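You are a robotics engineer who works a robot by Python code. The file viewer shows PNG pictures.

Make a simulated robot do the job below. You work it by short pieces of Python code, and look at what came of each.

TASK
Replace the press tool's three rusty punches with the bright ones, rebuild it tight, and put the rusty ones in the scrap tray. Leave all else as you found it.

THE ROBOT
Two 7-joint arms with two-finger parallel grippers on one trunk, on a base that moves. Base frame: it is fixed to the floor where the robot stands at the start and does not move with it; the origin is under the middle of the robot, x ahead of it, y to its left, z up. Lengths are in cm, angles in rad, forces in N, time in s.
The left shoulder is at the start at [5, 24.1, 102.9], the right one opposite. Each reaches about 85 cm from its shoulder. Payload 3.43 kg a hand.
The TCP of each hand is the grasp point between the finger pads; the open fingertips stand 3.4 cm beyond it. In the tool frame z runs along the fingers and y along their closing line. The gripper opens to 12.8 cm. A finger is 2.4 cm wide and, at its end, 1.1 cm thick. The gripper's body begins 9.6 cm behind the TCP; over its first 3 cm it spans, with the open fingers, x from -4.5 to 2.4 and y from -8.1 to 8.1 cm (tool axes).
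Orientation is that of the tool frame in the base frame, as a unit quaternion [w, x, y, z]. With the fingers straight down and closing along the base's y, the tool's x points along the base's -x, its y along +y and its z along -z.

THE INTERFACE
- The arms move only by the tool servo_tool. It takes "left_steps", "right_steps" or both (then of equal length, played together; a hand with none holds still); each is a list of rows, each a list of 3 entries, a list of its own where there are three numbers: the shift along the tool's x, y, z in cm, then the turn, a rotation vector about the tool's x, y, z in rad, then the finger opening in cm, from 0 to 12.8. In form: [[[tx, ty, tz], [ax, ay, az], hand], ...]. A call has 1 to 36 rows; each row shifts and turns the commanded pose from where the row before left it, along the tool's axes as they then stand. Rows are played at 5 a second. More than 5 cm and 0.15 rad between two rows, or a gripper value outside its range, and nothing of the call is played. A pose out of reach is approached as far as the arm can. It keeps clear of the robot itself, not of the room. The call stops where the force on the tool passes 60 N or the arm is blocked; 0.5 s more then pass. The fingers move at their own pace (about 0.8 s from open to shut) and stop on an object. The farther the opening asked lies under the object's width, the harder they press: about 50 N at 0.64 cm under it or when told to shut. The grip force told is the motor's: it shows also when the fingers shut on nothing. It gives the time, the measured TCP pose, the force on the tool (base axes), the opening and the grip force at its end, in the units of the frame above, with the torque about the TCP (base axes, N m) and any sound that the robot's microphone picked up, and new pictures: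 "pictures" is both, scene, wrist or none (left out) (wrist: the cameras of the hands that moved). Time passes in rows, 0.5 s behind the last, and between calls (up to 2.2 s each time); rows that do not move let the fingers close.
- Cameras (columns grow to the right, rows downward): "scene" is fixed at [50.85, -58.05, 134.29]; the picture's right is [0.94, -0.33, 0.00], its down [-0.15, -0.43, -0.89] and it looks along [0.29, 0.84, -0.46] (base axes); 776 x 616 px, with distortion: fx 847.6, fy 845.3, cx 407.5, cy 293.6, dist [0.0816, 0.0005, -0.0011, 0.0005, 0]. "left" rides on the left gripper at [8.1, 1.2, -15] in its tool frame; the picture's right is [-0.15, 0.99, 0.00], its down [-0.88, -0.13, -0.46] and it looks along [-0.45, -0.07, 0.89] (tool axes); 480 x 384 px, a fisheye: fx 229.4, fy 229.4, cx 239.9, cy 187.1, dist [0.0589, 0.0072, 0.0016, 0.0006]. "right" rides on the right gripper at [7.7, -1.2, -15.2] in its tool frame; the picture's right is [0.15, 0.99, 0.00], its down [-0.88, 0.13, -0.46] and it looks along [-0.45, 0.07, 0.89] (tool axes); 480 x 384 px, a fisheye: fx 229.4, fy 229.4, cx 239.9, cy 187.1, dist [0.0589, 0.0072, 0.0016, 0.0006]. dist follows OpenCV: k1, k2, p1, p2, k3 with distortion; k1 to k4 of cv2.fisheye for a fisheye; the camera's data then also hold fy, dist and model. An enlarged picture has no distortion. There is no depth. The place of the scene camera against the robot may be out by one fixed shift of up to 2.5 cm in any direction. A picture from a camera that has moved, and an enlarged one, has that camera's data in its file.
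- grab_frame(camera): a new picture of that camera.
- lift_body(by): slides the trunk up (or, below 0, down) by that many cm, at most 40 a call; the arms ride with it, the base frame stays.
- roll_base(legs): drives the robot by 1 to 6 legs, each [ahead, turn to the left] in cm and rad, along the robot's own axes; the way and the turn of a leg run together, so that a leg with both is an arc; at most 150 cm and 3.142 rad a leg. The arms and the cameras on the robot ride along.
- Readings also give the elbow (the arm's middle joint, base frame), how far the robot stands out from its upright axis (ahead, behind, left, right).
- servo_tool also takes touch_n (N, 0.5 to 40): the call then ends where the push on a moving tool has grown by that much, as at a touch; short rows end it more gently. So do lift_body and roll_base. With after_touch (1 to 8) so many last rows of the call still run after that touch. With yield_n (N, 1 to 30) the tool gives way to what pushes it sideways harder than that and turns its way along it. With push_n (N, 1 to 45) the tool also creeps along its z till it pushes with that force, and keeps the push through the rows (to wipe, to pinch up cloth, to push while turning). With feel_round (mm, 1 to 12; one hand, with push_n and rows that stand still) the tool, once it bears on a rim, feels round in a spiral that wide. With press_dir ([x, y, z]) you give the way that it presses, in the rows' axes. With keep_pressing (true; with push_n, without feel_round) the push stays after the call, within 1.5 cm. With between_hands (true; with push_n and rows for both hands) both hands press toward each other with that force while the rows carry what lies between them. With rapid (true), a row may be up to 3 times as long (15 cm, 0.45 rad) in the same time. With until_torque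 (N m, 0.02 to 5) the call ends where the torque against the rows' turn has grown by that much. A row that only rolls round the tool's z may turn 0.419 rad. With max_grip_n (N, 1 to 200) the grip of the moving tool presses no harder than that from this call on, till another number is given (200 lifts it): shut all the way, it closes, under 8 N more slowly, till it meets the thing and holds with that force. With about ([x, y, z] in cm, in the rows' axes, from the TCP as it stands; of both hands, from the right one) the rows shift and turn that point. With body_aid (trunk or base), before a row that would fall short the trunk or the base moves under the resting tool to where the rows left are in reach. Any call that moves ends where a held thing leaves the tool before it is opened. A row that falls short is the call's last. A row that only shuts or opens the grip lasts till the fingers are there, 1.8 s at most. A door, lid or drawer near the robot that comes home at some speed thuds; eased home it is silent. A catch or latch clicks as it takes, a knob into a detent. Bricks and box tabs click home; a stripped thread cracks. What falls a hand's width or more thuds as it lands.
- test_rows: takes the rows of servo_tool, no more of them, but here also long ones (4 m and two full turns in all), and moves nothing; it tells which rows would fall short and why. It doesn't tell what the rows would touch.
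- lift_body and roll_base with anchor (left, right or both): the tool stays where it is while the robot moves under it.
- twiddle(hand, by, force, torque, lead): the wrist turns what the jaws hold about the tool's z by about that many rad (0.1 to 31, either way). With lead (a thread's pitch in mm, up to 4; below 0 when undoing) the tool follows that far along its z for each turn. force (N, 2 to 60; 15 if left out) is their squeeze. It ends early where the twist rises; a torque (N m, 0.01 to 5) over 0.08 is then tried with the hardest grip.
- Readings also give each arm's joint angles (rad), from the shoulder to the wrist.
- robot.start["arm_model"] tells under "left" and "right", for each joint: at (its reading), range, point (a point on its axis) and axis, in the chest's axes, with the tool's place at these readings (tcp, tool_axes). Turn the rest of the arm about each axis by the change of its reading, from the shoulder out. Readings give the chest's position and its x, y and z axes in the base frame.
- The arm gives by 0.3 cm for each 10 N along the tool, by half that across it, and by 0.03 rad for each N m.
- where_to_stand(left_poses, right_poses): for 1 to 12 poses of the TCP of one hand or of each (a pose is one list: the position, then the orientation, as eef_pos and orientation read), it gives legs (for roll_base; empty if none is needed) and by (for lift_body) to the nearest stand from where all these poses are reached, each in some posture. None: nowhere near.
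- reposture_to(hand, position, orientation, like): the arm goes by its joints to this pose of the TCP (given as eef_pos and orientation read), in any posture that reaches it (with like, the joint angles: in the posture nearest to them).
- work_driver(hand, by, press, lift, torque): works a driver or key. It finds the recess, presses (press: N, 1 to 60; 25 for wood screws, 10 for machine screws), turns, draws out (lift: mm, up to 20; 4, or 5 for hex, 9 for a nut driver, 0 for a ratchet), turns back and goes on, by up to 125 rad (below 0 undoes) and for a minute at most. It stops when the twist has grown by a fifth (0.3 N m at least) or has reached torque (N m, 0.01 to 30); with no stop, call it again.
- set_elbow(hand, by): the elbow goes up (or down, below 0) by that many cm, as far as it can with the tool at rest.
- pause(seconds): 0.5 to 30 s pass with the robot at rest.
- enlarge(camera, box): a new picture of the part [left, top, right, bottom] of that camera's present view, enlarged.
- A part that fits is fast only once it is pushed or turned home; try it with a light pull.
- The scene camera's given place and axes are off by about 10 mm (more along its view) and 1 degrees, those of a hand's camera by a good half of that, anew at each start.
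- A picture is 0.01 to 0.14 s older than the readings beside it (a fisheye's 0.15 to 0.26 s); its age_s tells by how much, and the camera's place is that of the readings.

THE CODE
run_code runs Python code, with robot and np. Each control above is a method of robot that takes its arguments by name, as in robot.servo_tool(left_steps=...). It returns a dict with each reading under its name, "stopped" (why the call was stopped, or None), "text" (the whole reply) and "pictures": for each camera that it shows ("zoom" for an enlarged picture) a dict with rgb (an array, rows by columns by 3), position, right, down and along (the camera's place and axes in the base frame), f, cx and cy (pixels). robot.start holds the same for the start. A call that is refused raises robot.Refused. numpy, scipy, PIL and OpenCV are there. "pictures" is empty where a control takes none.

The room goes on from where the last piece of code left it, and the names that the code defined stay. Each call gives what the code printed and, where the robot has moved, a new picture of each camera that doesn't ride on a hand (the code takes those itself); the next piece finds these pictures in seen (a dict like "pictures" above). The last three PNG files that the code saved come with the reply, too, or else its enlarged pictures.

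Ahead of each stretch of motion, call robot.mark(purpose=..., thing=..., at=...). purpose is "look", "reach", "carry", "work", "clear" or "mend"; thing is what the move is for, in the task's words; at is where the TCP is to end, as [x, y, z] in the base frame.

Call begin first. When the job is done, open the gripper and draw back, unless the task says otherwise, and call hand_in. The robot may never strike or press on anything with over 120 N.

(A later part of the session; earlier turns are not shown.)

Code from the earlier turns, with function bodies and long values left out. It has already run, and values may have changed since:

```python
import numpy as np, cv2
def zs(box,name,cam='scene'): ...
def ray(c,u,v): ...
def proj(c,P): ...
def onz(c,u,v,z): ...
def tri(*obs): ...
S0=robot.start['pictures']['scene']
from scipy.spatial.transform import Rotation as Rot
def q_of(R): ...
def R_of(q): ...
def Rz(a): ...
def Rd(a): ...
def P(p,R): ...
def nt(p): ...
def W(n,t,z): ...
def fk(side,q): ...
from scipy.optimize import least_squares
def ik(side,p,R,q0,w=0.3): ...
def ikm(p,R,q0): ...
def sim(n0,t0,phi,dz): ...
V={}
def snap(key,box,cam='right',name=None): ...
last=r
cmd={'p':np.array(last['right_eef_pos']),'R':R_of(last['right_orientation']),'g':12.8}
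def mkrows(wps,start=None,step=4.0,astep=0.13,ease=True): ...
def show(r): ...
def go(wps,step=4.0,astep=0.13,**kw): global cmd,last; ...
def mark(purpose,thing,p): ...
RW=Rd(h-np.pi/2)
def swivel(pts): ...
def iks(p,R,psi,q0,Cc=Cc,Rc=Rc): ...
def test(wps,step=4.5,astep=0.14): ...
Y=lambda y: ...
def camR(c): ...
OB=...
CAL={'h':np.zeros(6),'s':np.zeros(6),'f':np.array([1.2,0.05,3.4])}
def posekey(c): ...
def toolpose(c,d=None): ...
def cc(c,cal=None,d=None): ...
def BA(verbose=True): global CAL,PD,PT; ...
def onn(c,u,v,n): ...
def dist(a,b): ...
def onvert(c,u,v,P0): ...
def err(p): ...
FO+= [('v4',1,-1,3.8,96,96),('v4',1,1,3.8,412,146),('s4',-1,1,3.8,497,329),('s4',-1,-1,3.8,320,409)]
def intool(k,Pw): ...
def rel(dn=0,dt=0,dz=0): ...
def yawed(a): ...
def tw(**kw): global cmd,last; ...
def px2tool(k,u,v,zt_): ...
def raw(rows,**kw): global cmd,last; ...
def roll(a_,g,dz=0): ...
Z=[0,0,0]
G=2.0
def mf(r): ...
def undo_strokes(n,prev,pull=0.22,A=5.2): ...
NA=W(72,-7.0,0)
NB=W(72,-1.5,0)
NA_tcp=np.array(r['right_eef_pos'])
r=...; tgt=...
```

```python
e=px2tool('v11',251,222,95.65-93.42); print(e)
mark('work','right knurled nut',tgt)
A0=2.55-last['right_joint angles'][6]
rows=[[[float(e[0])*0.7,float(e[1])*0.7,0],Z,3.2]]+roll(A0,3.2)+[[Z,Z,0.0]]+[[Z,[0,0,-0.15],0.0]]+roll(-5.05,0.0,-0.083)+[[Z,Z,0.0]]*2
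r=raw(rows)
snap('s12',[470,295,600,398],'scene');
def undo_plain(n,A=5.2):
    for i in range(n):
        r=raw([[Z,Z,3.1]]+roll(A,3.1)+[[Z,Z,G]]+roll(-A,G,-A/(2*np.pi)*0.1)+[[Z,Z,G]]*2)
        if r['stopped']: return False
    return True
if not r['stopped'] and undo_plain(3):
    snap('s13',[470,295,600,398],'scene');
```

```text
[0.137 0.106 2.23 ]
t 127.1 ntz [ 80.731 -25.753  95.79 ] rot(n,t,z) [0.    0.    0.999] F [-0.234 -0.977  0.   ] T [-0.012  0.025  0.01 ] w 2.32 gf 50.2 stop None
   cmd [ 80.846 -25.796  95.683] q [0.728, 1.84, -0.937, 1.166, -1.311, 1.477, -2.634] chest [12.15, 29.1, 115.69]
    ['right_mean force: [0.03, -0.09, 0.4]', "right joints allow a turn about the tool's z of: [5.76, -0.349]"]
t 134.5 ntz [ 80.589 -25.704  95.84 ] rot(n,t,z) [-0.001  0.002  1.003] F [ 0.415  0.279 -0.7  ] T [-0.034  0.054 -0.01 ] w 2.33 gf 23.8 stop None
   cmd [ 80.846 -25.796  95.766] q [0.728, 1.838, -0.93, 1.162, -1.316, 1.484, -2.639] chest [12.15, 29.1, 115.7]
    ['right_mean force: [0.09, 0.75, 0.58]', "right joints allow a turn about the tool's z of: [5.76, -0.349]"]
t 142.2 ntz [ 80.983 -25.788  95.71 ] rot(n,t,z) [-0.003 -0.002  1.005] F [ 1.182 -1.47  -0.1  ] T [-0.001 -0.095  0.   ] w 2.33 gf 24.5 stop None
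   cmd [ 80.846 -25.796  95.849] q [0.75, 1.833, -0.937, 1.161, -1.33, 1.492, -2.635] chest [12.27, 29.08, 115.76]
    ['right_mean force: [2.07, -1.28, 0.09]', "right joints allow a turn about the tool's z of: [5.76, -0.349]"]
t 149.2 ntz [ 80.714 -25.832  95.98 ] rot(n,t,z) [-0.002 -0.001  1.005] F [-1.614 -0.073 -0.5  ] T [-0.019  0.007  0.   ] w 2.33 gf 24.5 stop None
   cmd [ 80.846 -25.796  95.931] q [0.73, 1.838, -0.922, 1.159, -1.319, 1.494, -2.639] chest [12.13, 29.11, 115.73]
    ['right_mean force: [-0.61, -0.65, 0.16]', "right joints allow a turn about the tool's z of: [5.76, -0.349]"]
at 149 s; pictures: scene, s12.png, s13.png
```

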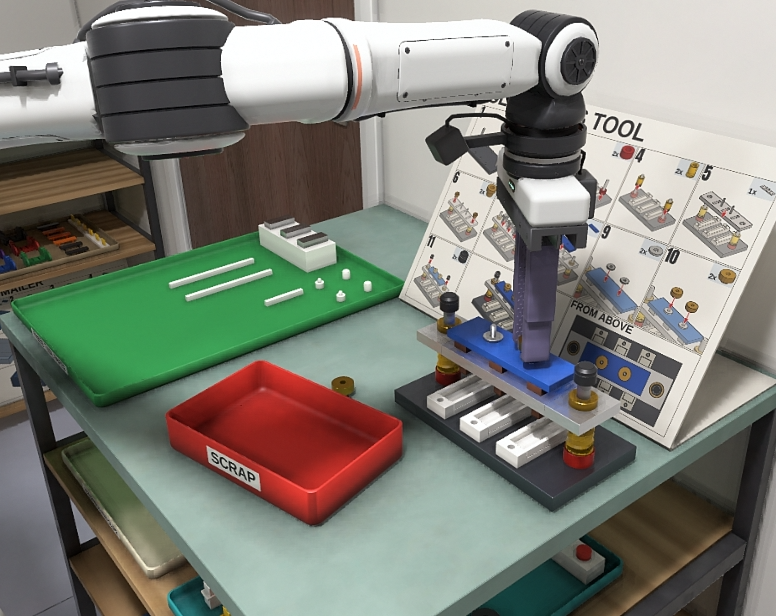

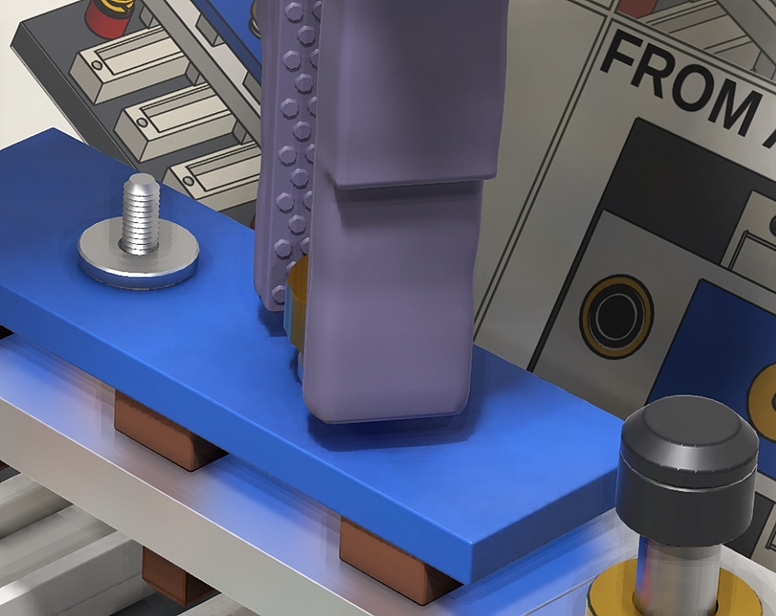

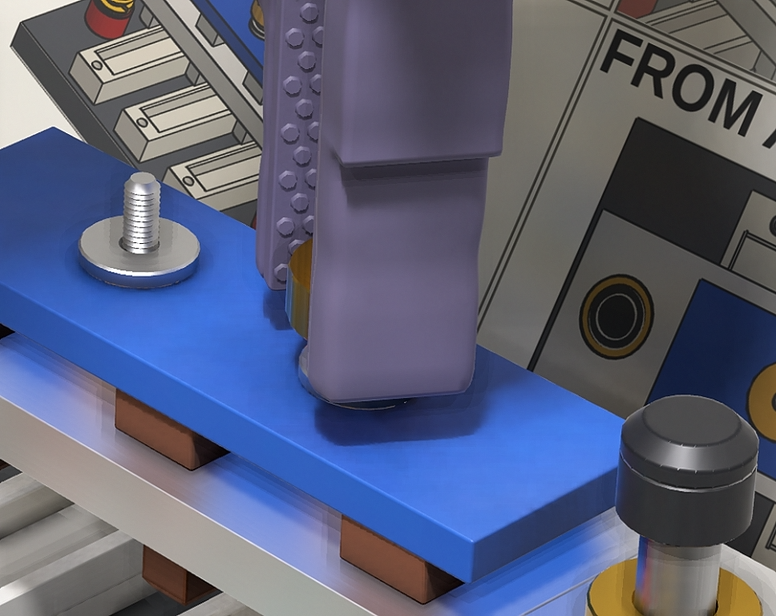

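```python
free=undo_strokes(3,0.0)
if free and not last['stopped']:
    mark('carry','right knurled nut',NB+[0,0,85.8])
    r=go([(rel(dz=1.2),None,G,3)],touch_n=5)
    if not r['stopped']:
        snap('v14',[195,135,275,215])
        r=go([(rel(dz=1.6),None,G,1),(W(76,-20,99),Rz(0.7)@RW,G),(W(72.5,-5,94),Rz(0.1)@RW,G),(NB+[0,0,89],RW,G),(NB+[0,0,86.6],RW,G,2)],step=3.5)
        snap('v15',[195,135,275,215]); snap('s15',[450,285,580,388],'scene')
```

```text
t 157.2 ntz [ 80.684 -25.949  96.34 ] rot(n,t,z) [-0.001 -0.006  0.999] F [0.908 1.696 0.   ] T [ 0.047 -0.048 -0.01 ] w 2.33 gf 24.1 stop None
   cmd [ 80.846 -25.796  96.234] q [0.745, 1.847, -0.929, 1.166, -1.318, 1.496, -2.635] chest [12.15, 29.12, 115.73]
    ['right_mean force: [0.19, 1.64, -0.82]', "right joints allow a turn about the tool's z of: [5.76, -0.349]"]
free?
t 158.2 ntz [ 80.675 -25.914  97.51 ] rot(n,t,z) [-0.002 -0.004  0.997] F [-0.132 -0.378 -0.4  ] T [ 0.019  0.025 -0.03 ] w 2.33 gf 24.6 stop None
   cmd [ 80.846 -25.796  97.434] q [0.74, 1.848, -0.888, 1.159, -1.332, 1.531, -2.634] chest [12.14, 29.11, 115.73]
    ["right joints allow a turn about the tool's z of: [5.76, -0.349]"]
t 161.3 ntz [71.935 -1.715 86.86 ] rot(n,t,z) [-0.001 -0.006 -0.004] F [-0.32  -0.312 -1.1  ] T [ 0.016 -0.016  0.04 ] w 2.33 gf 24.4 stop None
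   cmd [72.  -1.5 86.6] q [0.593, 1.815, -0.932, 2.053, -1.541, 1.187, -0.71] chest [12.26, 29.13, 115.8]
    ["right joints allow a turn about the tool's z of: [3.665, -2.269]"]
at 161 s; pictures: scene, v14.png, v15.png, s15.png
```

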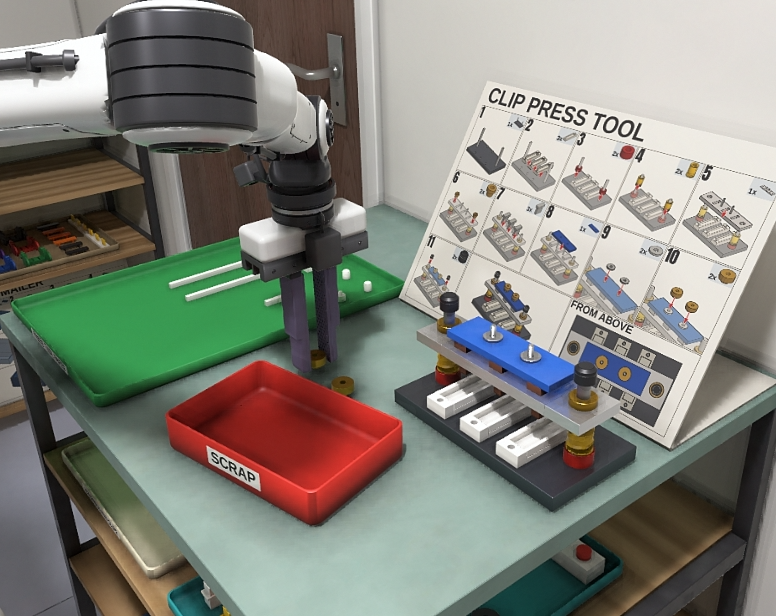

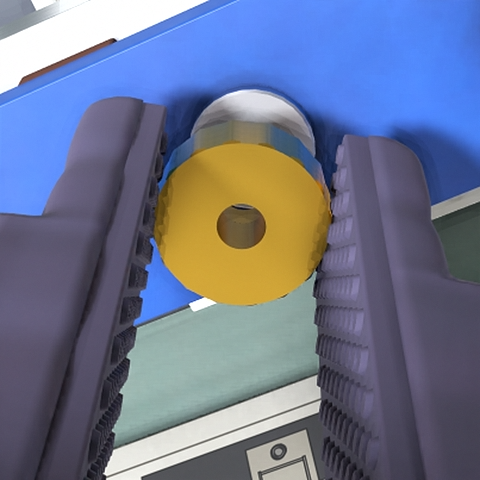

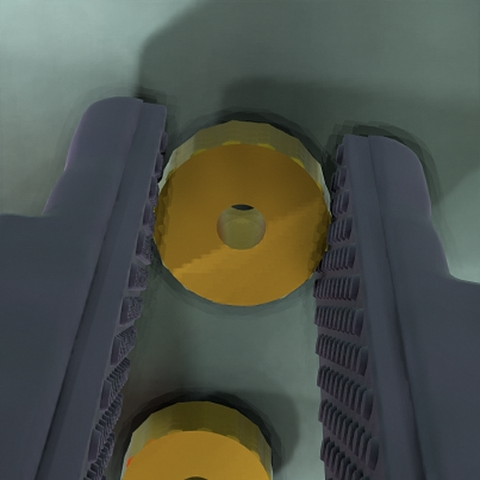

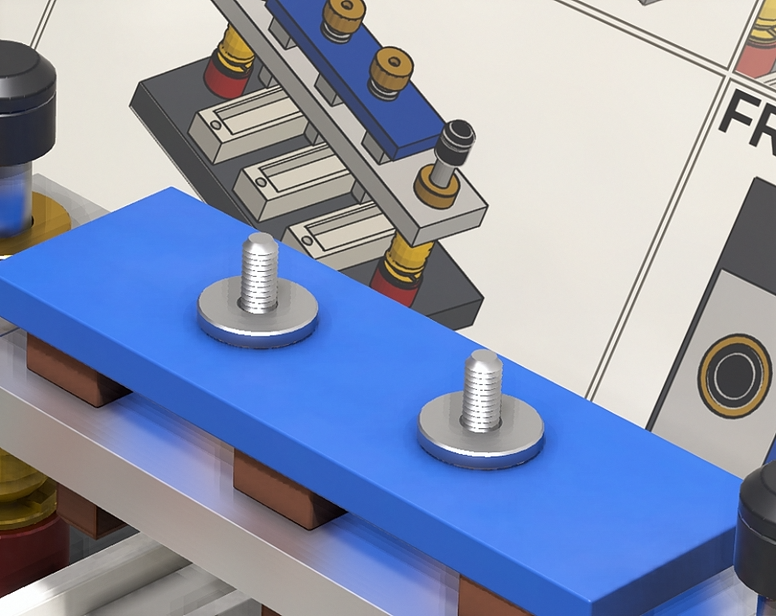

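```python
r=go([(rel(dz=-1.4),None,G,10)],touch_n=2.5)
NB_tcp=np.array(r['right_eef_pos']); print(nt(NB_tcp))
if r['stopped']:
    cmd['p'][:2]=NB[:2]; cmd['R']=RW
    mark('clear','right knurled nut',NB_tcp+[0,0,3])
    r=go([(None,None,3.6,1)])
    snap('v16',[195,135,275,215])
    tgt=W(80.77,-23.33,94.6)
    mark('reach','blue plate',tgt)
    r=go([(rel(dz=3),None,3.6,2),(W(72.8,-7,96),RW,4.6),(W(76,-17,99.3),RW,5.6),(tgt+W(0,0.5,4.0),RW,5.8),(tgt+[0,0,1.8],RW,5.8),(tgt,RW,5.6,2)],step=3.5)
    print('err',nt(err(tgt)))
    snap('v17',[170,95,305,240]); snap('s17',[450,295,580,398],'scene');
```

```text
t 163.7 ntz [72.084 -1.439 85.7  ] rot(n,t,z) [ 0.001 -0.004 -0.001] F [-0.595  0.419  0.8  ] T [-0.009  0.035  0.04 ] w 2.33 gf 24.8 stop stopped in row 10 (right hand): the force on the tool changed by as much as was asked; the commanded pose now lies on the row's line, as far along as the tool got
   cmd [72.084 -1.439 85.7  ] q [0.578, 1.796, -0.944, 2.044, -1.564, 1.168, -0.7] chest [12.25, 29.13, 115.79]
    ["right joints allow a turn about the tool's z of: [3.665, -2.269]", "stopped in row 10 (right hand): the force on the tool changed by as much as was asked; the commanded pose now lies on the row's line, as far along as the tool got"]
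[72.084 -1.439 85.7  ]
t 164.4 ntz [72.084 -1.439 85.7  ] rot(n,t,z) [ 0.001 -0.004 -0.001] F [-0.062  0.127  0.2  ] T [ 0.032 -0.     0.01 ] w 3.56 gf 0.0 stop None
   cmd [72.  -1.5 85.7] q [0.578, 1.796, -0.944, 2.046, -1.564, 1.166, -0.7] chest [12.26, 29.13, 115.8]
    ['right_mean force: [0.29, -0.22, 0.06]', "right joints allow a turn about the tool's z of: [3.665, -2.269]"]
t 168.0 ntz [ 80.696 -23.391  94.56 ] rot(n,t,z) [ 0.001 -0.002  0.003] F [0.542 0.341 0.7  ] T [-0.019  0.007  0.02 ] w 5.65 gf 0.2 stop None
   cmd [ 80.77 -23.33  94.6 ] q [0.644, 1.866, -0.927, 1.264, -1.26, 1.401, -1.562] chest [12.25, 29.13, 115.8]
    ["right joints allow a turn about the tool's z of: [5.585, -1.396]"]
err [-0.074 -0.061 -0.04 ]
at 168 s; pictures: scene, v16.png, v17.png, s17.png
```

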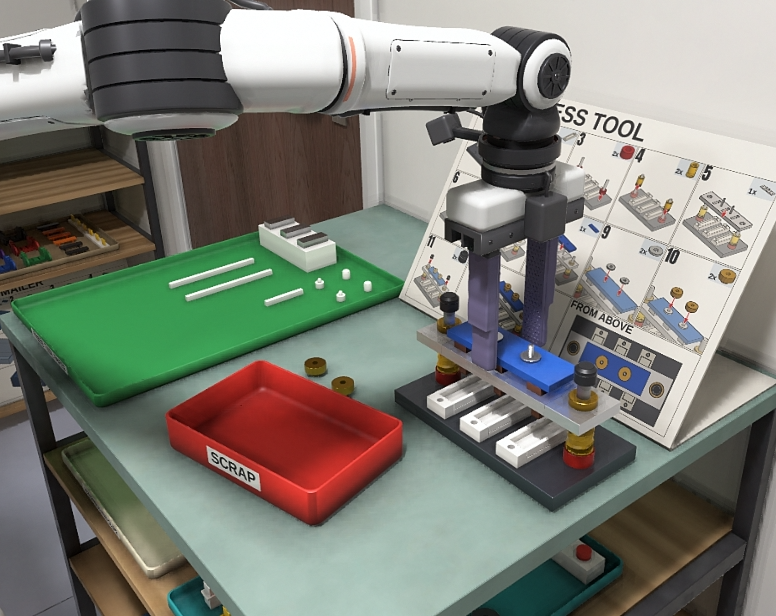

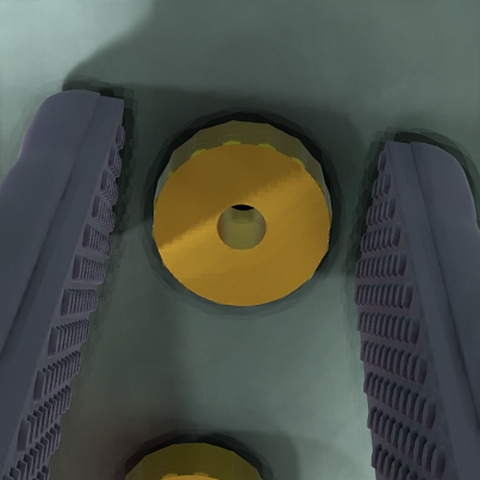

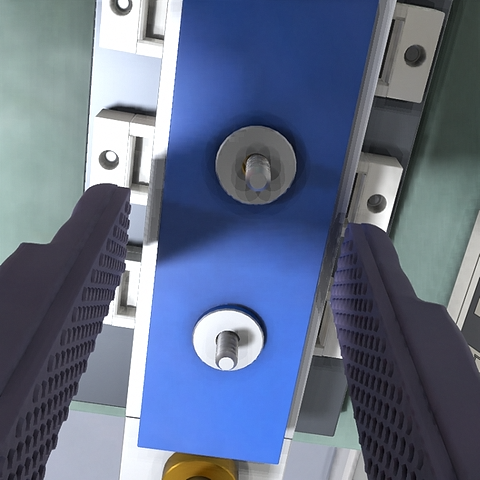

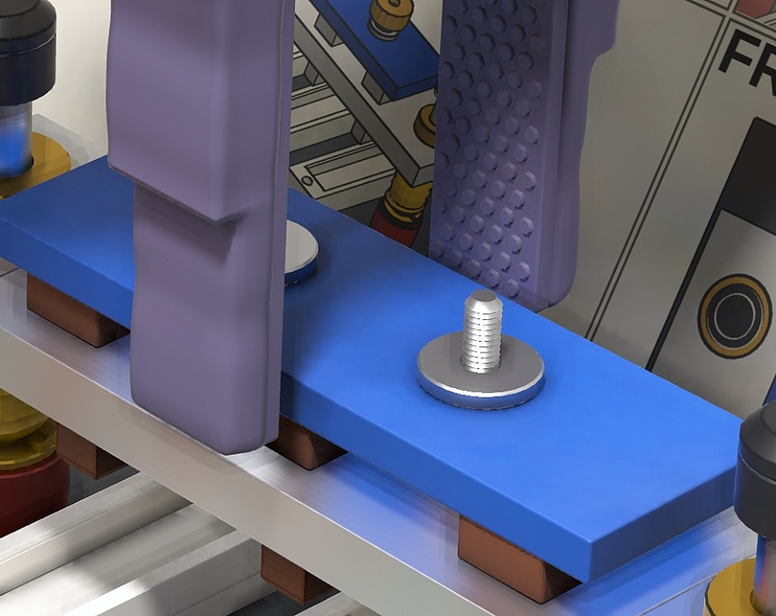

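```python
OB['die2'].update(v17=(109,159),s3c=(19.5,260.5))
OB['die1b']=dict(v3c=(367.5,377.5),v2p=(324.5,349),v17=(414.5,56))
OB['die1'].update(v17=(121,4))
del OB['die1']['v17']
OB['studL']=dict(s15=(260,236.5),v17=(257,184))
OB['studR']=dict(s15=(483.5,355),s17=(483.5,296.5),v17=(226.5,364))
OB['blue3t_']=dict(s17=(591,546),s15=(591,604),v17=(138,446))
OB['baseR2'].update(v17=(334,436))
FO+=[('v17',1,-1,5.6,131,189),('v17',1,1,5.6,349,223),('s17',-1,-1,5.6,279,438)]
import inspect
def BA(verbose=True,ps=0.09,rs=0.002):
    global CAL,PT,PD
    names=list(OB);pk=sorted({posekey(V[k]) for o in OB.values() for k in o if V[k]['cam']=='right'}|{posekey(V[f[0]]) for f in FO})
    X0=np.array([tri(*[(cc(V[k]),*uv) for k,uv in OB[n].items()])[0] for n in names])
    x0=np.r_[CAL['h'],CAL['s'],CAL['f'],np.zeros(6*len(pk)),X0.ravel()]
    def un(x):
        return {'h':x[:6],'s':x[6:12],'f':x[12:15]},dict(zip(pk,x[15:15+6*len(pk)].reshape(-1,6))),x[15+6*len(pk):].reshape(-1,3)
    def f(x,lab=None):
        cal,D,X=un(x);res=[];C={}
        def g(k):
            if k not in C: C[k]=cc(V[k],cal,D.get(posekey(V[k])) if V[k]['cam']=='right' else None)
            return C[k]
        for n,Pn in zip(names,X):
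            for k,uv in OB[n].items():
                res.append((proj(g(k),Pn)[0]-uv)/1.0)
                if lab is not None: lab.append((n,k,res[-1]))
        for k,sx,sy,w,u,v in FO:
            tp,tR=toolpose(V[k],D[posekey(V[k])])
            Pn=tp+tR@np.array([sx*cal['f'][0],sy*(w/2+cal['f'][1]),cal['f'][2]])
            res.append((proj(g(k),Pn)[0]-(u,v))/2.0)
            if lab is not None: lab.append(('fing',k,res[-1]*2))
        res+= [cal['h']/([.4]*3+[.008]*3),cal['s']/([1.2]*3+[.015]*3),(cal['f']-[1.2,0.05,3.4])/[.1,.1,.05]]
        res+=[d/([ps]*3+[rs]*3) for d in D.values()]
        return np.concatenate(res)
    s=least_squares(f,x0,loss='soft_l1',f_scale=2,x_scale='jac')
    CAL,PD,X=un(s.x);PT=dict(zip(names,X));lab=[];f(s.x,lab)
    print('cal',CAL);print('rms',np.sqrt(np.mean([l[2]**2 for l in lab])));print([(l[0],l[1],l[2].round(1).tolist()) for l in lab if np.abs(l[2]).max()>2.5])
    if verbose:
        for n in names: print(n,nt(PT[n]))
        for k in pk: print(nt(k),nt(PD[k][:3]),nt(PD[k][3:]))
BA()
for n in ('studL','studR','blue3t_'): print(n,intool('v17',PT[n]))
zz=intool('v17',PT['blue3t_'])[2]
for uv in [(138,446),(280,464),(181.5,2),(378,2)]: print(px2tool('v17',*uv,zz))
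```

```text
cal {'h': array([-0.324,  0.436,  0.649,  0.005, -0.002, -0.012]), 's': array([ 0.252, -0.49 , -0.858,  0.009,  0.009, -0.009]), 'f': array([1.184, 0.127, 3.39 ])}
rms 1.680931589386806
[('fing', 'v3a', [4.1, 0.1]), ('fing', 's3', [-3.3, 0.8]), ('fing', 'v4', [17.4, 2.4]), ('fing', 'v4', [-13.7, -3.3])]
B1 [85.6   20.965 82.251]
B1t [85.622 20.978 85.379]
B2t [90.555 20.955 85.42 ]
B2 [90.564 20.963 82.244]
B3t [85.683 33.93  85.409]
B3 [85.684 33.987 82.177]
base_t [ 75.103 -12.249  83.714]
base_b [ 75.165 -12.197  82.023]
up_t [ 78.045 -12.385  89.955]
up_b [ 78.087 -12.501  88.622]
die1 [ 76.129 -18.355  85.14 ]
die2 [ 76.09  -23.337  85.166]
blue1t [ 78.629 -16.608  91.685]
blue1b [ 78.639 -16.605  90.921]
capL [ 80.796 -14.353  93.866]
blue2t [ 82.985 -16.599  91.665]
blue3t [ 78.575 -30.151  91.682]
upR1 [ 77.98  -34.338  90.016]
upR2 [ 83.499 -34.364  90.049]
baseR2 [ 86.584 -34.537  83.819]
nutL [ 80.799 -20.854  93.386]
nutR [ 80.778 -25.853  93.399]
capR [ 80.693 -32.366  94.058]
die1b [ 85.515 -18.371  85.258]
studL [ 80.75  -20.887  93.264]
studR [ 80.771 -25.855  93.22 ]
blue3t_ [ 78.626 -30.203  91.654]
[ 59.167  45.528 127.58 ] [0.039 0.009 0.005] [-0.    -0.001  0.001]
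[ 63.978  33.827 127.55 ] [-0.018  0.056  0.011] [0.001 0.    0.002]
[ 77.595   2.742 103.98 ] [ 0.015 -0.041 -0.09 ] [-0.001  0.    -0.   ]
[ 80.846 -20.192 101.18 ] [-0.011 -0.027 -0.018] [ 0.003  0.001 -0.001]
[ 80.797 -20.969  95.77 ] [ 0.089 -0.012  0.031] [-0. -0.  0.]
[ 80.696 -23.391  94.56 ] [-0.128  0.023  0.059] [-0.001 -0.001  0.001]
studL [2.477 0.182 1.36 ]
studR [-2.49   0.198  1.394]
blue3t_ [-6.838 -1.955  2.948]
[-6.833 -1.96   2.948]
[-6.807  2.482  2.948]
[ 5.914 -2.109  2.948]
[6.626 2.3   2.948]
at 168 s; pictures: none, as the robot has not moved
```

```python
FO=[f for f in FO if f[0] not in('v4','s4')]
for k in ('v4','s4'): OB['nutL'].pop(k,None)
snap('v17b',[170,95,305,240]); snap('s17b',[450,295,580,398],'scene');
print(V['v17b']['position'],V['v17']['position'],V['v17b']['age_s'])
print(np.abs(V['v17b']['rgb'].astype(int)-V['v17']['rgb']).mean())
```

```text
[ 80.1   11.32 109.86] [ 80.1   11.32 109.86] 0.191
8.709422743055555
at 168 s; pictures: v17b.png, s17b.png
```

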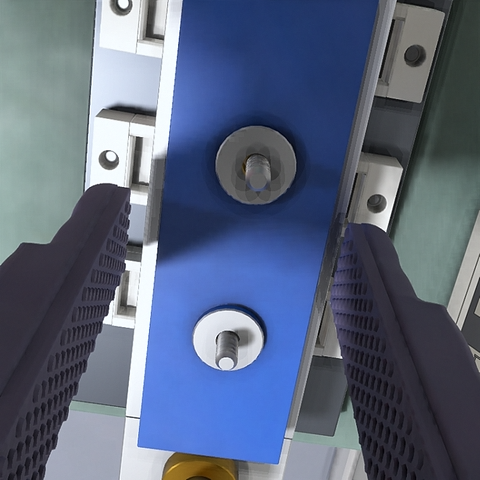

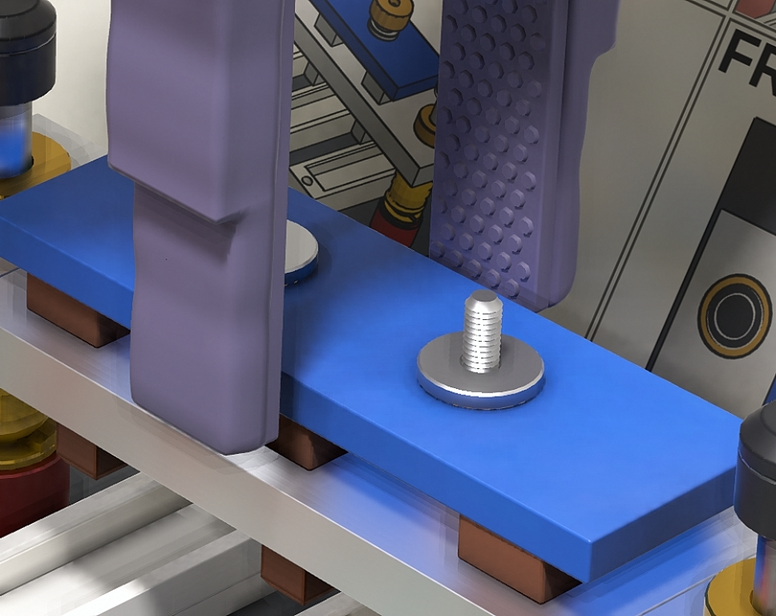

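```python
STILL=(None,None,None,2)
mark('reach','blue plate',rel(0.18,0,-0.15))
r=go([(rel(0.18,0,-0.15),None,4.9,2),(None,None,0.0,1),STILL,STILL])
PLATE_cmd=dict(p=cmd['p'].copy(),R=cmd['R'].copy()); PLATE_meas=np.array(r['right_eef_pos'])
snap('v18a',[200,110,280,190]); snap('v18b',[192,160,272,240]); snap('s18',[450,295,580,398],'scene')
```

```text
t 170.1 ntz [ 80.775 -23.407  94.62 ] rot(n,t,z) [ 0.002  0.001 -0.004] F [-0.472  0.164  0.   ] T [0.027 0.139 0.   ] w 4.36 gf 49.7 stop None
   cmd [ 80.95 -23.33  94.45] q [0.637, 1.855, -0.909, 1.25, -1.271, 1.41, -1.557] chest [12.25, 29.13, 115.8]
    ['right_mean force: [-1.07, 0.13, 0.15]', "right joints allow a turn about the tool's z of: [5.585, -1.396]"]
at 170 s; pictures: scene, v18a.png, v18b.png, s18.png
```

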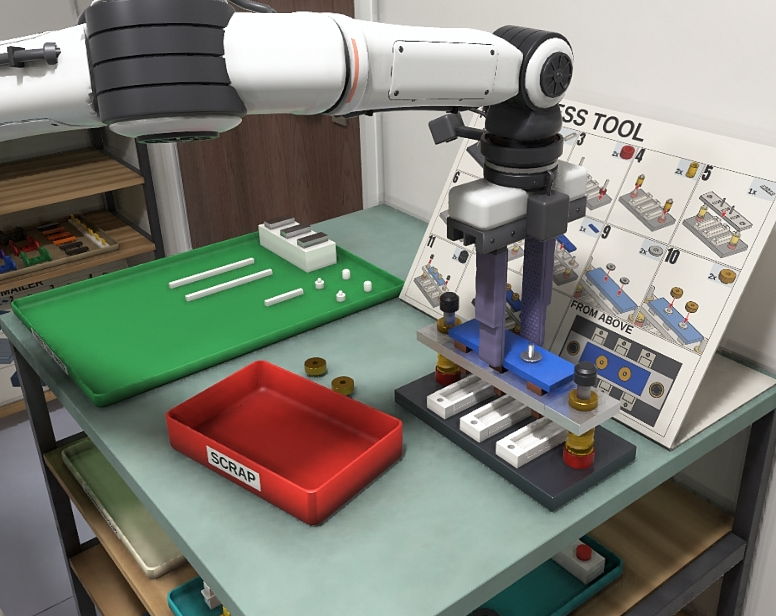

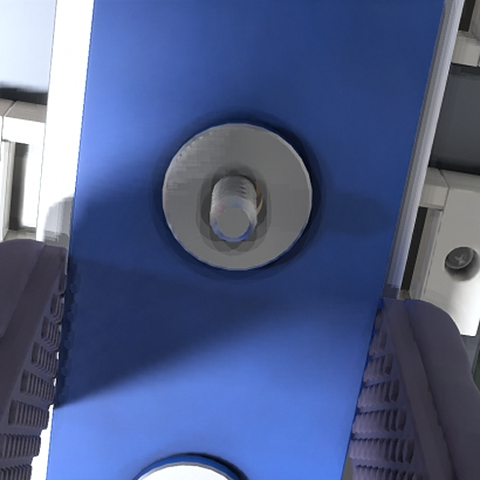

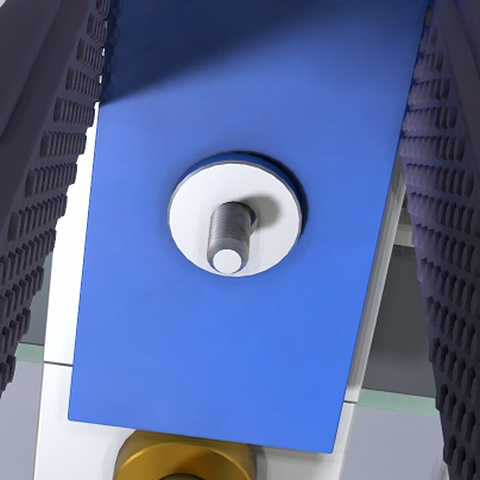

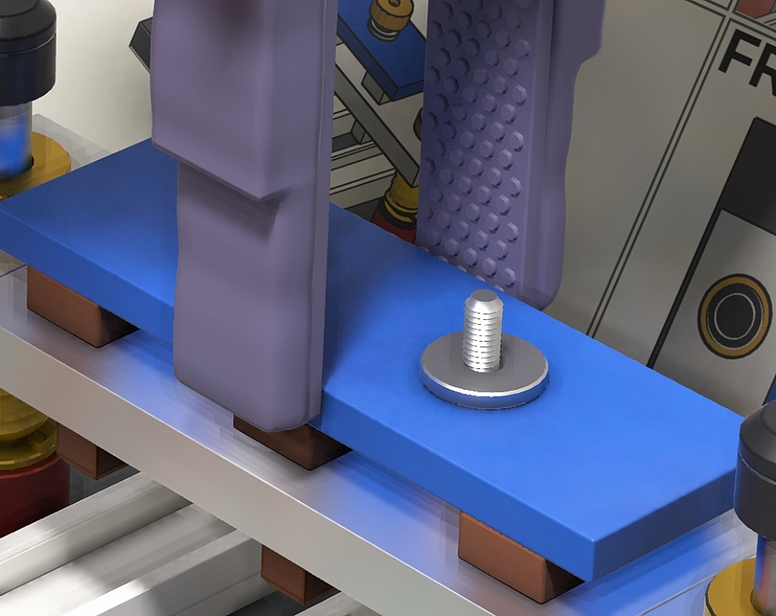

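```python
PP=W(80.9,-2.2,0)
mark('carry','blue plate',PP+[0,0,85.5])
r=go([(rel(dz=2.9),None,0.0,10),STILL],touch_n=10)
snap('v19a',[200,110,280,190]); snap('v19b',[192,160,272,240]); snap('s19',[450,275,580,378],'scene')
```

```text
t 172.7 ntz [ 80.73  -23.445  97.24 ] rot(n,t,z) [ 0.002 -0.003 -0.004] F [-0.218  0.288 -3.7  ] T [0.016 0.016 0.02 ] w 4.36 gf 49.9 stop None
   cmd [ 80.95 -23.33  97.35] q [0.661, 1.874, -0.853, 1.25, -1.29, 1.485, -1.553] chest [12.13, 29.21, 115.82]
    ['right_mean force: [0.02, 0.18, -3.91]', "right joints allow a turn about the tool's z of: [5.585, -1.396]"]
at 173 s; pictures: scene, v19a.png, v19b.png, s19.png
```

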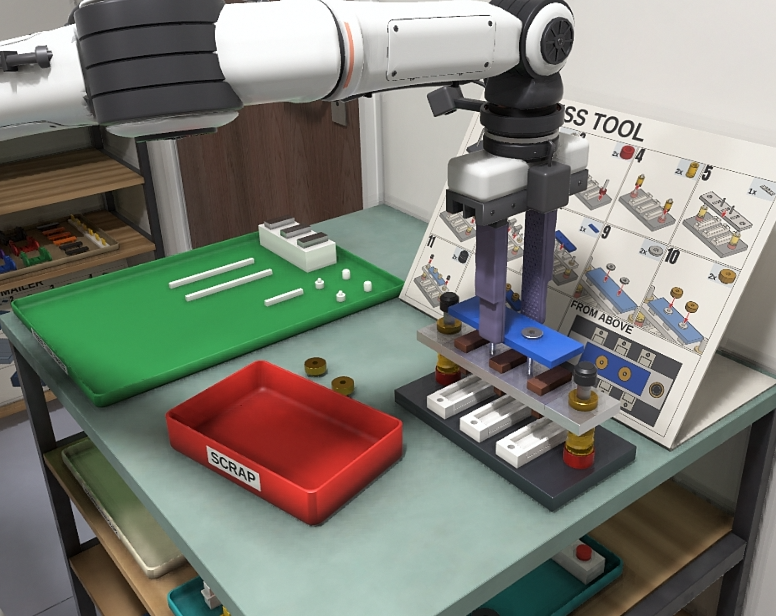

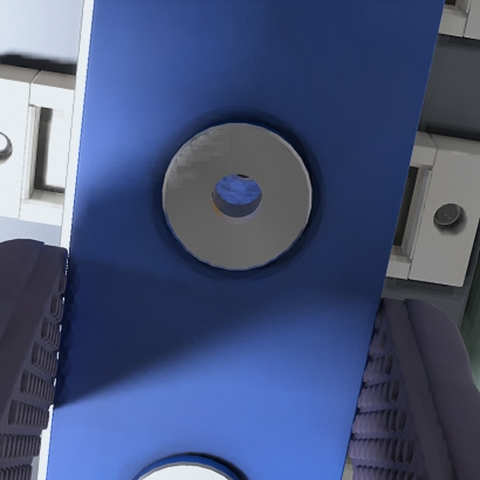

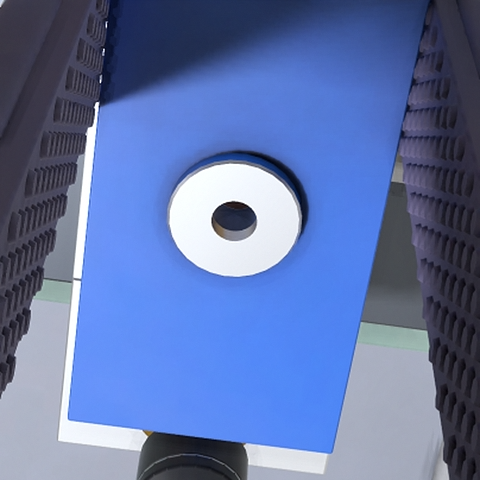

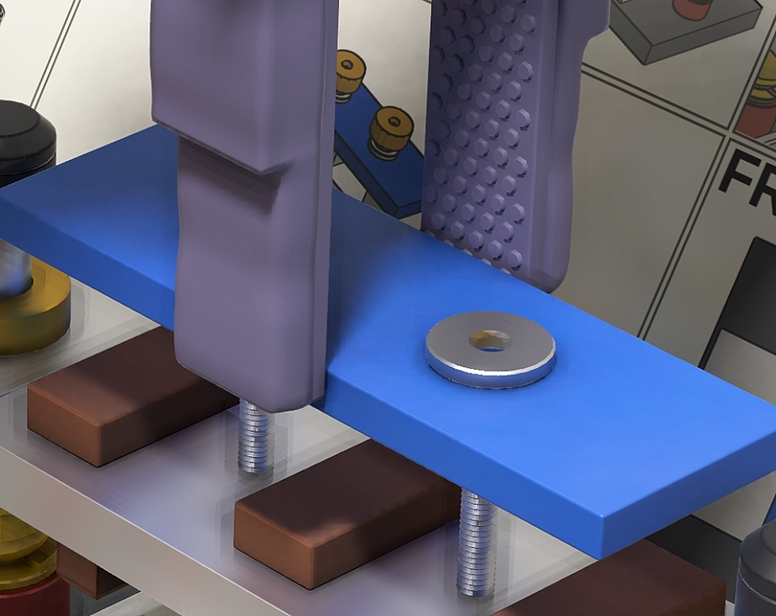

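```python
from scipy.interpolate import PchipInterpolator
def curve(pts,n,R1=None,g=None,e0=True,e1=True):
    """smooth eased path from cmd through pts in n rows -> waypoints"""
    Pp=np.array([nt(cmd['p'])]+[nt(p) for p in pts]); s=np.r_[0,np.cumsum(np.linalg.norm(np.diff(Pp,axis=0),axis=1))]
    f=PchipInterpolator(s,Pp); u=np.linspace(0,1,n+1)
    v=np.ones(n); um=(u[1:]+u[:-1])/2
    if e0: v=np.minimum(v,0.15+um/0.25)
    if e1: v=np.minimum(v,0.15+(1-um)/0.25)
    c=np.cumsum(v)/v.sum()
    R0=cmd['R'];rv=Rot.from_matrix(R0.T@(R1 if R1 is not None else R0)).as_rotvec()
    g0=cmd['g'];g=g0 if g is None else g
    return [(W(*f(ci*s[-1])),R0@Rot.from_rotvec(rv*ci).as_matrix(),g0+(g-g0)*min(1,ci*1.5)) for ci in c]
def goc(wps,**kw): return go(wps,step=4.9,astep=0.149,**kw)
r=goc(curve([W(80.95,-22.6,99.0),W(80.95,-18,99.6),W(80.9,-7,99.3),W(80.9,-3,96.5),PP+[0,0,92],PP+[0,0,86.6]],24)+[STILL])
snap('v20a',[200,110,280,190]); snap('s20',[330,310,460,413],'scene')
```

```text
t 178.0 ntz [81.02  -2.231 86.6  ] rot(n,t,z) [ 0.002 -0.003 -0.004] F [-1.019 -0.493 -3.7  ] T [ 0.009 -0.003  0.   ] w 4.36 gf 49.4 stop None
   cmd [80.9 -2.2 86.6] q [0.387, 1.531, -0.522, 1.67, -1.623, 1.438, -0.888] chest [12.12, 29.22, 115.82]
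    ['right_mean force: [0.06, 0.22, -3.3]', "right joints allow a turn about the tool's z of: [3.84, -2.094]"]
at 178 s; pictures: scene, v20a.png, s20.png
```

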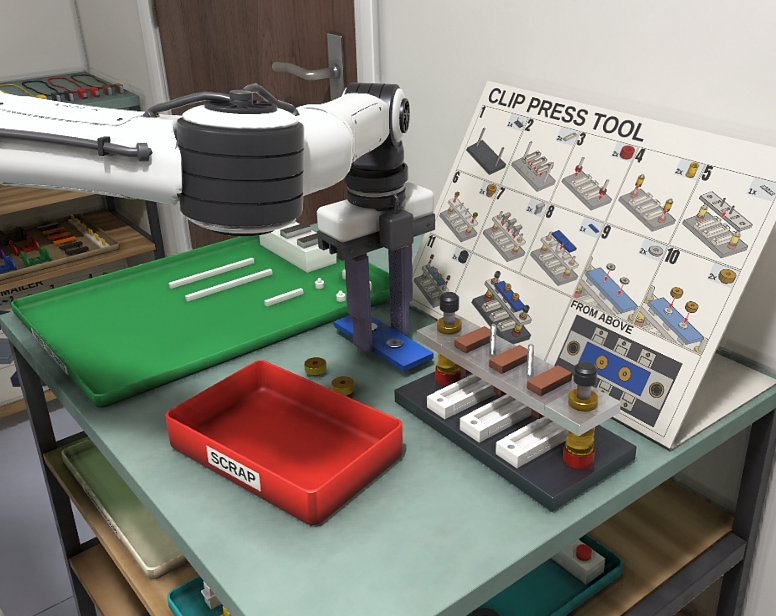

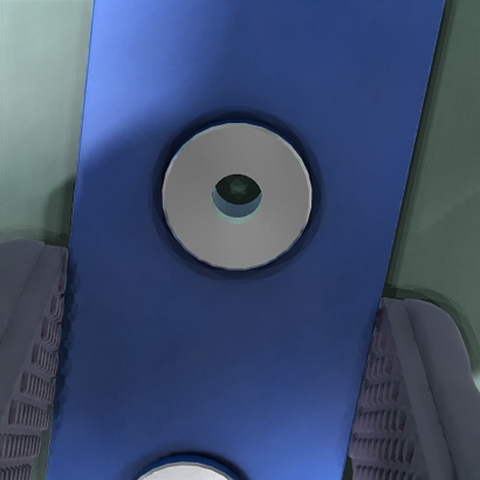

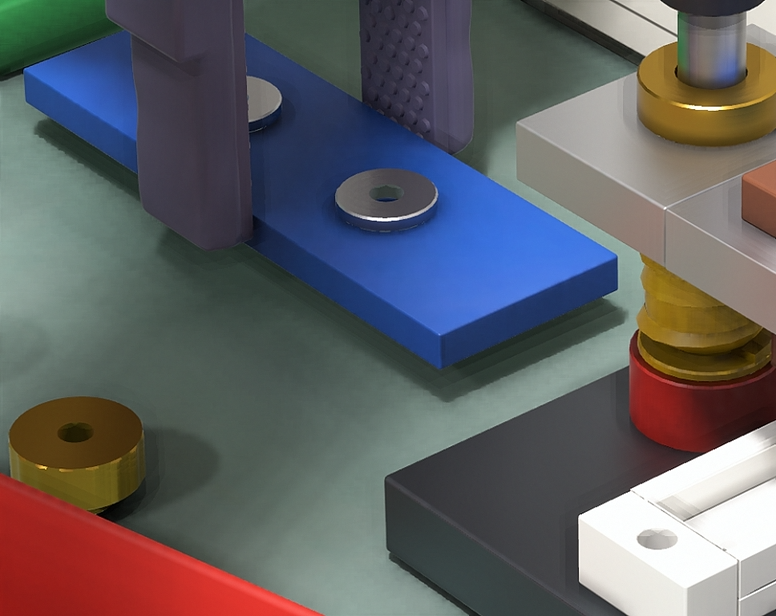

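```python
def touch(d,n,tn,g=None):
    """straight guarded move; keeps my record of the commanded pose on the line"""
    p0=cmd['p'].copy();R0=cmd['R'].copy();z0=np.array(last['right_eef_pos'])
    r=go([(p0+d,None,g,n)],touch_n=tn)
    if r['stopped']:
        u=d/np.linalg.norm(d); s=(np.array(r['right_eef_pos'])-p0)@u
        cmd['p']=p0+u*s; cmd['R']=R0
    return r
r=touch(np.array([0,0,-1.4]),10,4.5)
if r['stopped']:
    PLATE_down=dict(p=cmd['p'].copy(),R=cmd['R'].copy())
    mark('clear','blue plate',cmd['p'])
    r=go([(None,None,5.6,1),STILL])
    snap('v21',[170,95,305,240])
    snap('s21a',[440,305,545,388],'scene'); snap('s21b',[490,335,595,418],'scene')
```

```text
t 180.5 ntz [80.857 -2.153 85.72 ] rot(n,t,z) [ 0.004 -0.002 -0.004] F [-0.854 -0.02  -1.8  ] T [0.102 0.049 0.01 ] w 4.36 gf 49.8 stop stopped in row 10 (right hand): the force on the tool changed by as much as was asked; the commanded pose now lies on the row's line, as far along as the tool got
   cmd [80.857 -2.153 85.72 ] q [0.374, 1.522, -0.532, 1.669, -1.632, 1.415, -0.887] chest [12.11, 29.23, 115.81]
    ["right joints allow a turn about the tool's z of: [3.84, -2.094]", "stopped in row 10 (right hand): the force on the tool changed by as much as was asked; the commanded pose now lies on the row's line, as far along as the tool got"]
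t 181.7 ntz [80.825 -2.184 85.71 ] rot(n,t,z) [ 0.005 -0.004 -0.004] F [-0.169 -0.788  0.2  ] T [ 0.019 -0.007  0.02 ] w 5.65 gf 0.1 stop None
   cmd [80.9  -2.2  85.72] q [0.37, 1.527, -0.534, 1.67, -1.627, 1.408, -0.888] chest [12.09, 29.23, 115.82]
    ['right_mean force: [0.03, 0.07, -0.48]', "right joints allow a turn about the tool's z of: [3.84, -2.094]"]
at 182 s; pictures: scene, v21.png, s21a.png, s21b.png
```

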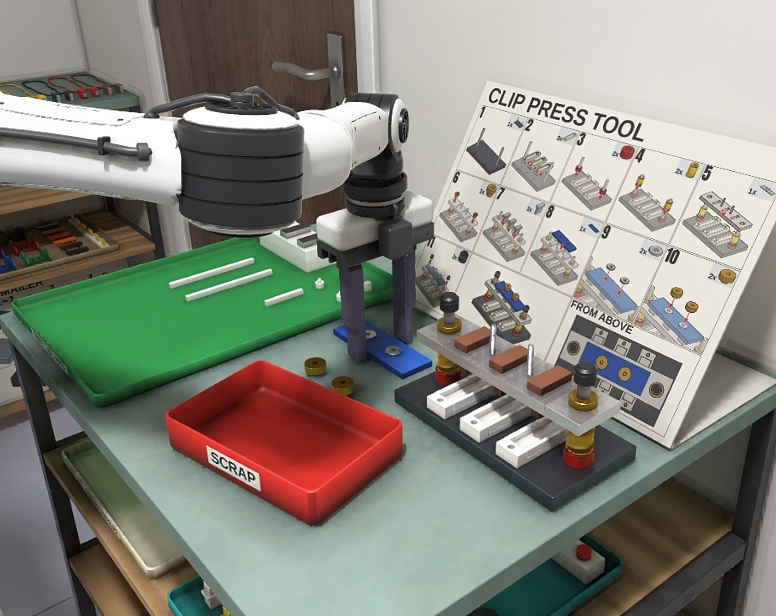

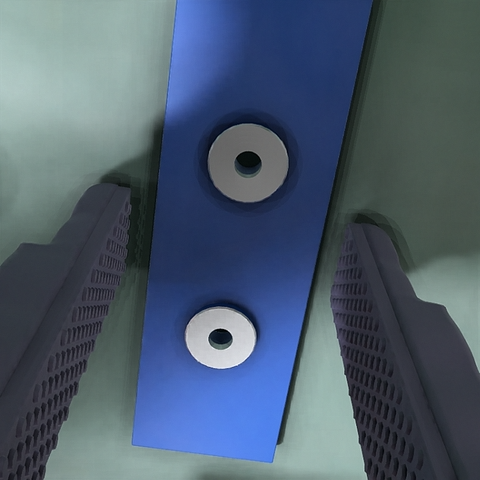

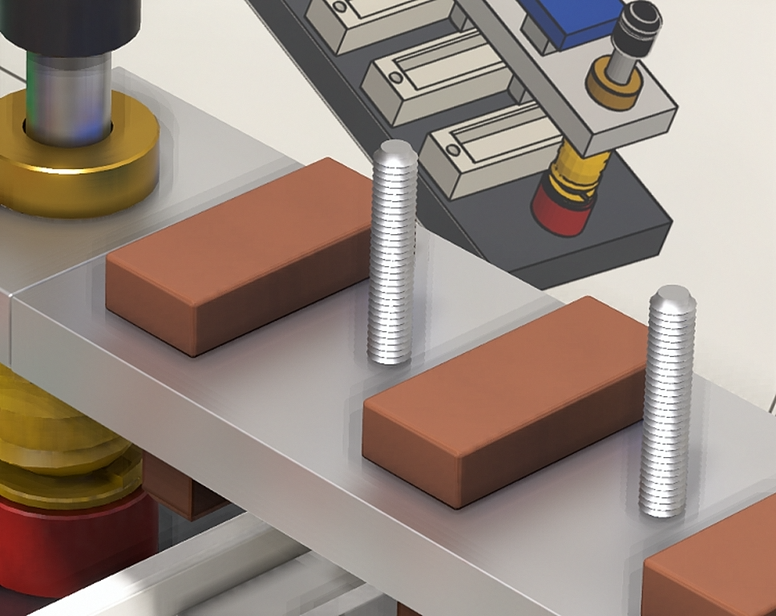

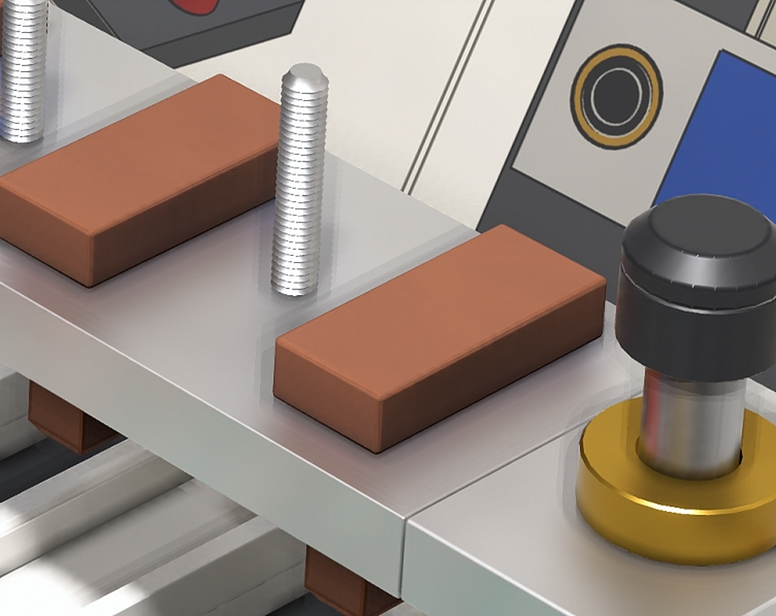

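```python
BA(False)
ca,cb=cc(V['s21a']),cc(V['s21b'])
print('seam before',nt(onn(cc(V['za']),11,331,78.02)),nt(onn(cc(V['zc']),267,449,78.0)))
print('seam now',nt(onn(ca,11,296,78.02)),nt(onn(cb,405,518,78.0)))
print('studs',nt(onn(ca,395,146,80.77)),nt(onn(ca,672,291,80.77)),nt(onn(cb,305,70,80.77)))
zu=onn(ca,11,296,78.02)[2]
print('stud base',nt(onz(ca,388.5,355,zu)),nt(onz(ca,662,508,zu)))
for nm,c,bot,top in [('p1',ca,[(105,306),(194,357)],[(106,256),(195,304),(329,156)]),('p2',ca,[(362,455),(457,509)],[(363,403),(459,457),(589,295)]),('p3',cb,[(273,394),(378,453),(603,334)],[(276,340),(381,399),(606,279),(504,224)])]:
    B=[onz(c,*uv,zu) for uv in bot]; print(nm,'bot',[nt(x) for x in B])
    ztop=onvert(c,*top[1],B[1])[2]; print('  top',[nt(onz(c,*uv,ztop)) for uv in top])
print('tip',nt(onn(cb,81,453,79.27)),nt(onn(cb,28,420,79.27)),nt(onn(ca,190,519,79.27)),nt(onn(ca,144,489,79.27)))
S=dict(S0);S['cam']='scene';S=cc(S)
print('scrap rim',[nt(onz(S,*uv,86.0)) for uv in [(166,412),(262,360),(406,421),(314,494)]], 'bottom',nt(onz(S,316,527,82)),nt(onz(S,171,452,82)))
```

```text
cal {'h': array([-0.347,  0.46 ,  0.678,  0.006, -0.002, -0.012]), 's': array([ 0.374, -0.346, -0.902,  0.009,  0.01 , -0.009]), 'f': array([1.179, 0.11 , 3.39 ])}
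rms 0.7104617159583623
[('fing', 'v3a', [3.1, -0.1]), ('fing', 's3', [-2.7, -1.9]), ('fing', 's3', [-2.8, 0.6])]
seam before [ 78.02  -16.406  89.974] [ 78.    -30.344  90.049]
seam now [ 78.02  -16.386  90.022] [ 78.    -30.381  90.093]
studs [ 80.77  -20.876  93.269] [ 80.77  -25.853  93.287] [ 80.77  -25.864  93.283]
stud base [ 80.848 -20.826  90.022] [ 80.859 -25.831  90.022]
p1 bot [array([ 78.817, -17.413,  90.022]), array([ 78.828, -19.185,  90.022])]
  top [array([ 78.776, -17.465,  90.844]), array([ 78.827, -19.183,  90.844]), array([ 82.991, -17.4  ,  90.844])]
p2 bot [array([ 78.818, -22.423,  90.022]), array([ 78.837, -24.155,  90.022])]
  top [array([ 78.819, -22.406,  90.805]), array([ 78.834, -24.152,  90.805]), array([ 83.042, -22.357,  90.805])]
p3 bot [array([ 78.834, -27.397,  90.022]), array([ 78.864, -29.141,  90.022]), array([ 83.018, -29.124,  90.022])]
  top [array([ 78.842, -27.385,  90.811]), array([ 78.858, -29.133,  90.811]), array([ 83.039, -29.077,  90.811]), array([ 83.047, -27.363,  90.811])]
tip [ 79.27  -23.719  87.072] [ 79.27  -22.724  87.085] [ 79.27  -18.706  87.052] [ 79.27  -17.769  87.086]
scrap rim [array([53.759, -3.632, 86.   ]), array([65.774, -1.196, 86.   ]), array([ 70.55 , -19.846,  86.   ]), array([ 58.058, -22.982,  86.   ])] bottom [ 58.259 -22.563  82.   ] [53.266 -4.575 82.   ]
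at 182 s; pictures: none, as the robot has not moved
```

```python
SL=[W(80.86,-18.31,0),W(80.86,-23.30,0),W(80.86,-28.28,0)]
SC=[W(62.4,-8.5,0),W(63.3,-12.8,0),W(64.2,-17.1,0)]
tgt=SL[0]+W(0.1,0,93.75)
mark('reach','rusty punch',tgt)
r=goc(curve([PP+[0,0,89],W(80.9,-4,96),W(80.9,-9,99),W(80.95,-16,99),tgt+[0,0,3.5],tgt],16,g=5.4,e0=False)+[STILL])
snap('v22',[192,120,282,210]); snap('s22',[425,295,555,398],'scene')
test([(rel(dz=4.5),None,0),(W(72,-17,98),RW,0),(SC[0]+[0,0,96],RW,0),(SC[0]+[0,0,89],RW,0),(SC[0]+[0,0,94],RW,0),(W(88,23.5,94),RW,0),(W(88,23.5,89),RW,0),(W(88,23.5,95),RW,0),(W(80,0,101),RW,0),(W(81,-18.3,101),RW,0),(W(81,-18.3,94),RW,0)],step=9)
```

```text
t 185.4 ntz [ 80.78  -18.496  93.38 ] rot(n,t,z) [ 0.003 -0.    -0.001] F [ 0.119 -0.571  0.2  ] T [ 0.009 -0.035  0.01 ] w 5.45 gf 0.1 stop None
   cmd [ 80.96 -18.31  93.75] q [0.574, 1.859, -0.85, 1.401, -1.281, 1.365, -1.403] chest [12.09, 29.23, 115.82]
    ['right_mean force: [0.33, -0.22, -0.06]', "right joints allow a turn about the tool's z of: [5.411, -1.571]"]
21 every row is in reach
at 185 s; pictures: scene, v22.png, s22.png
```

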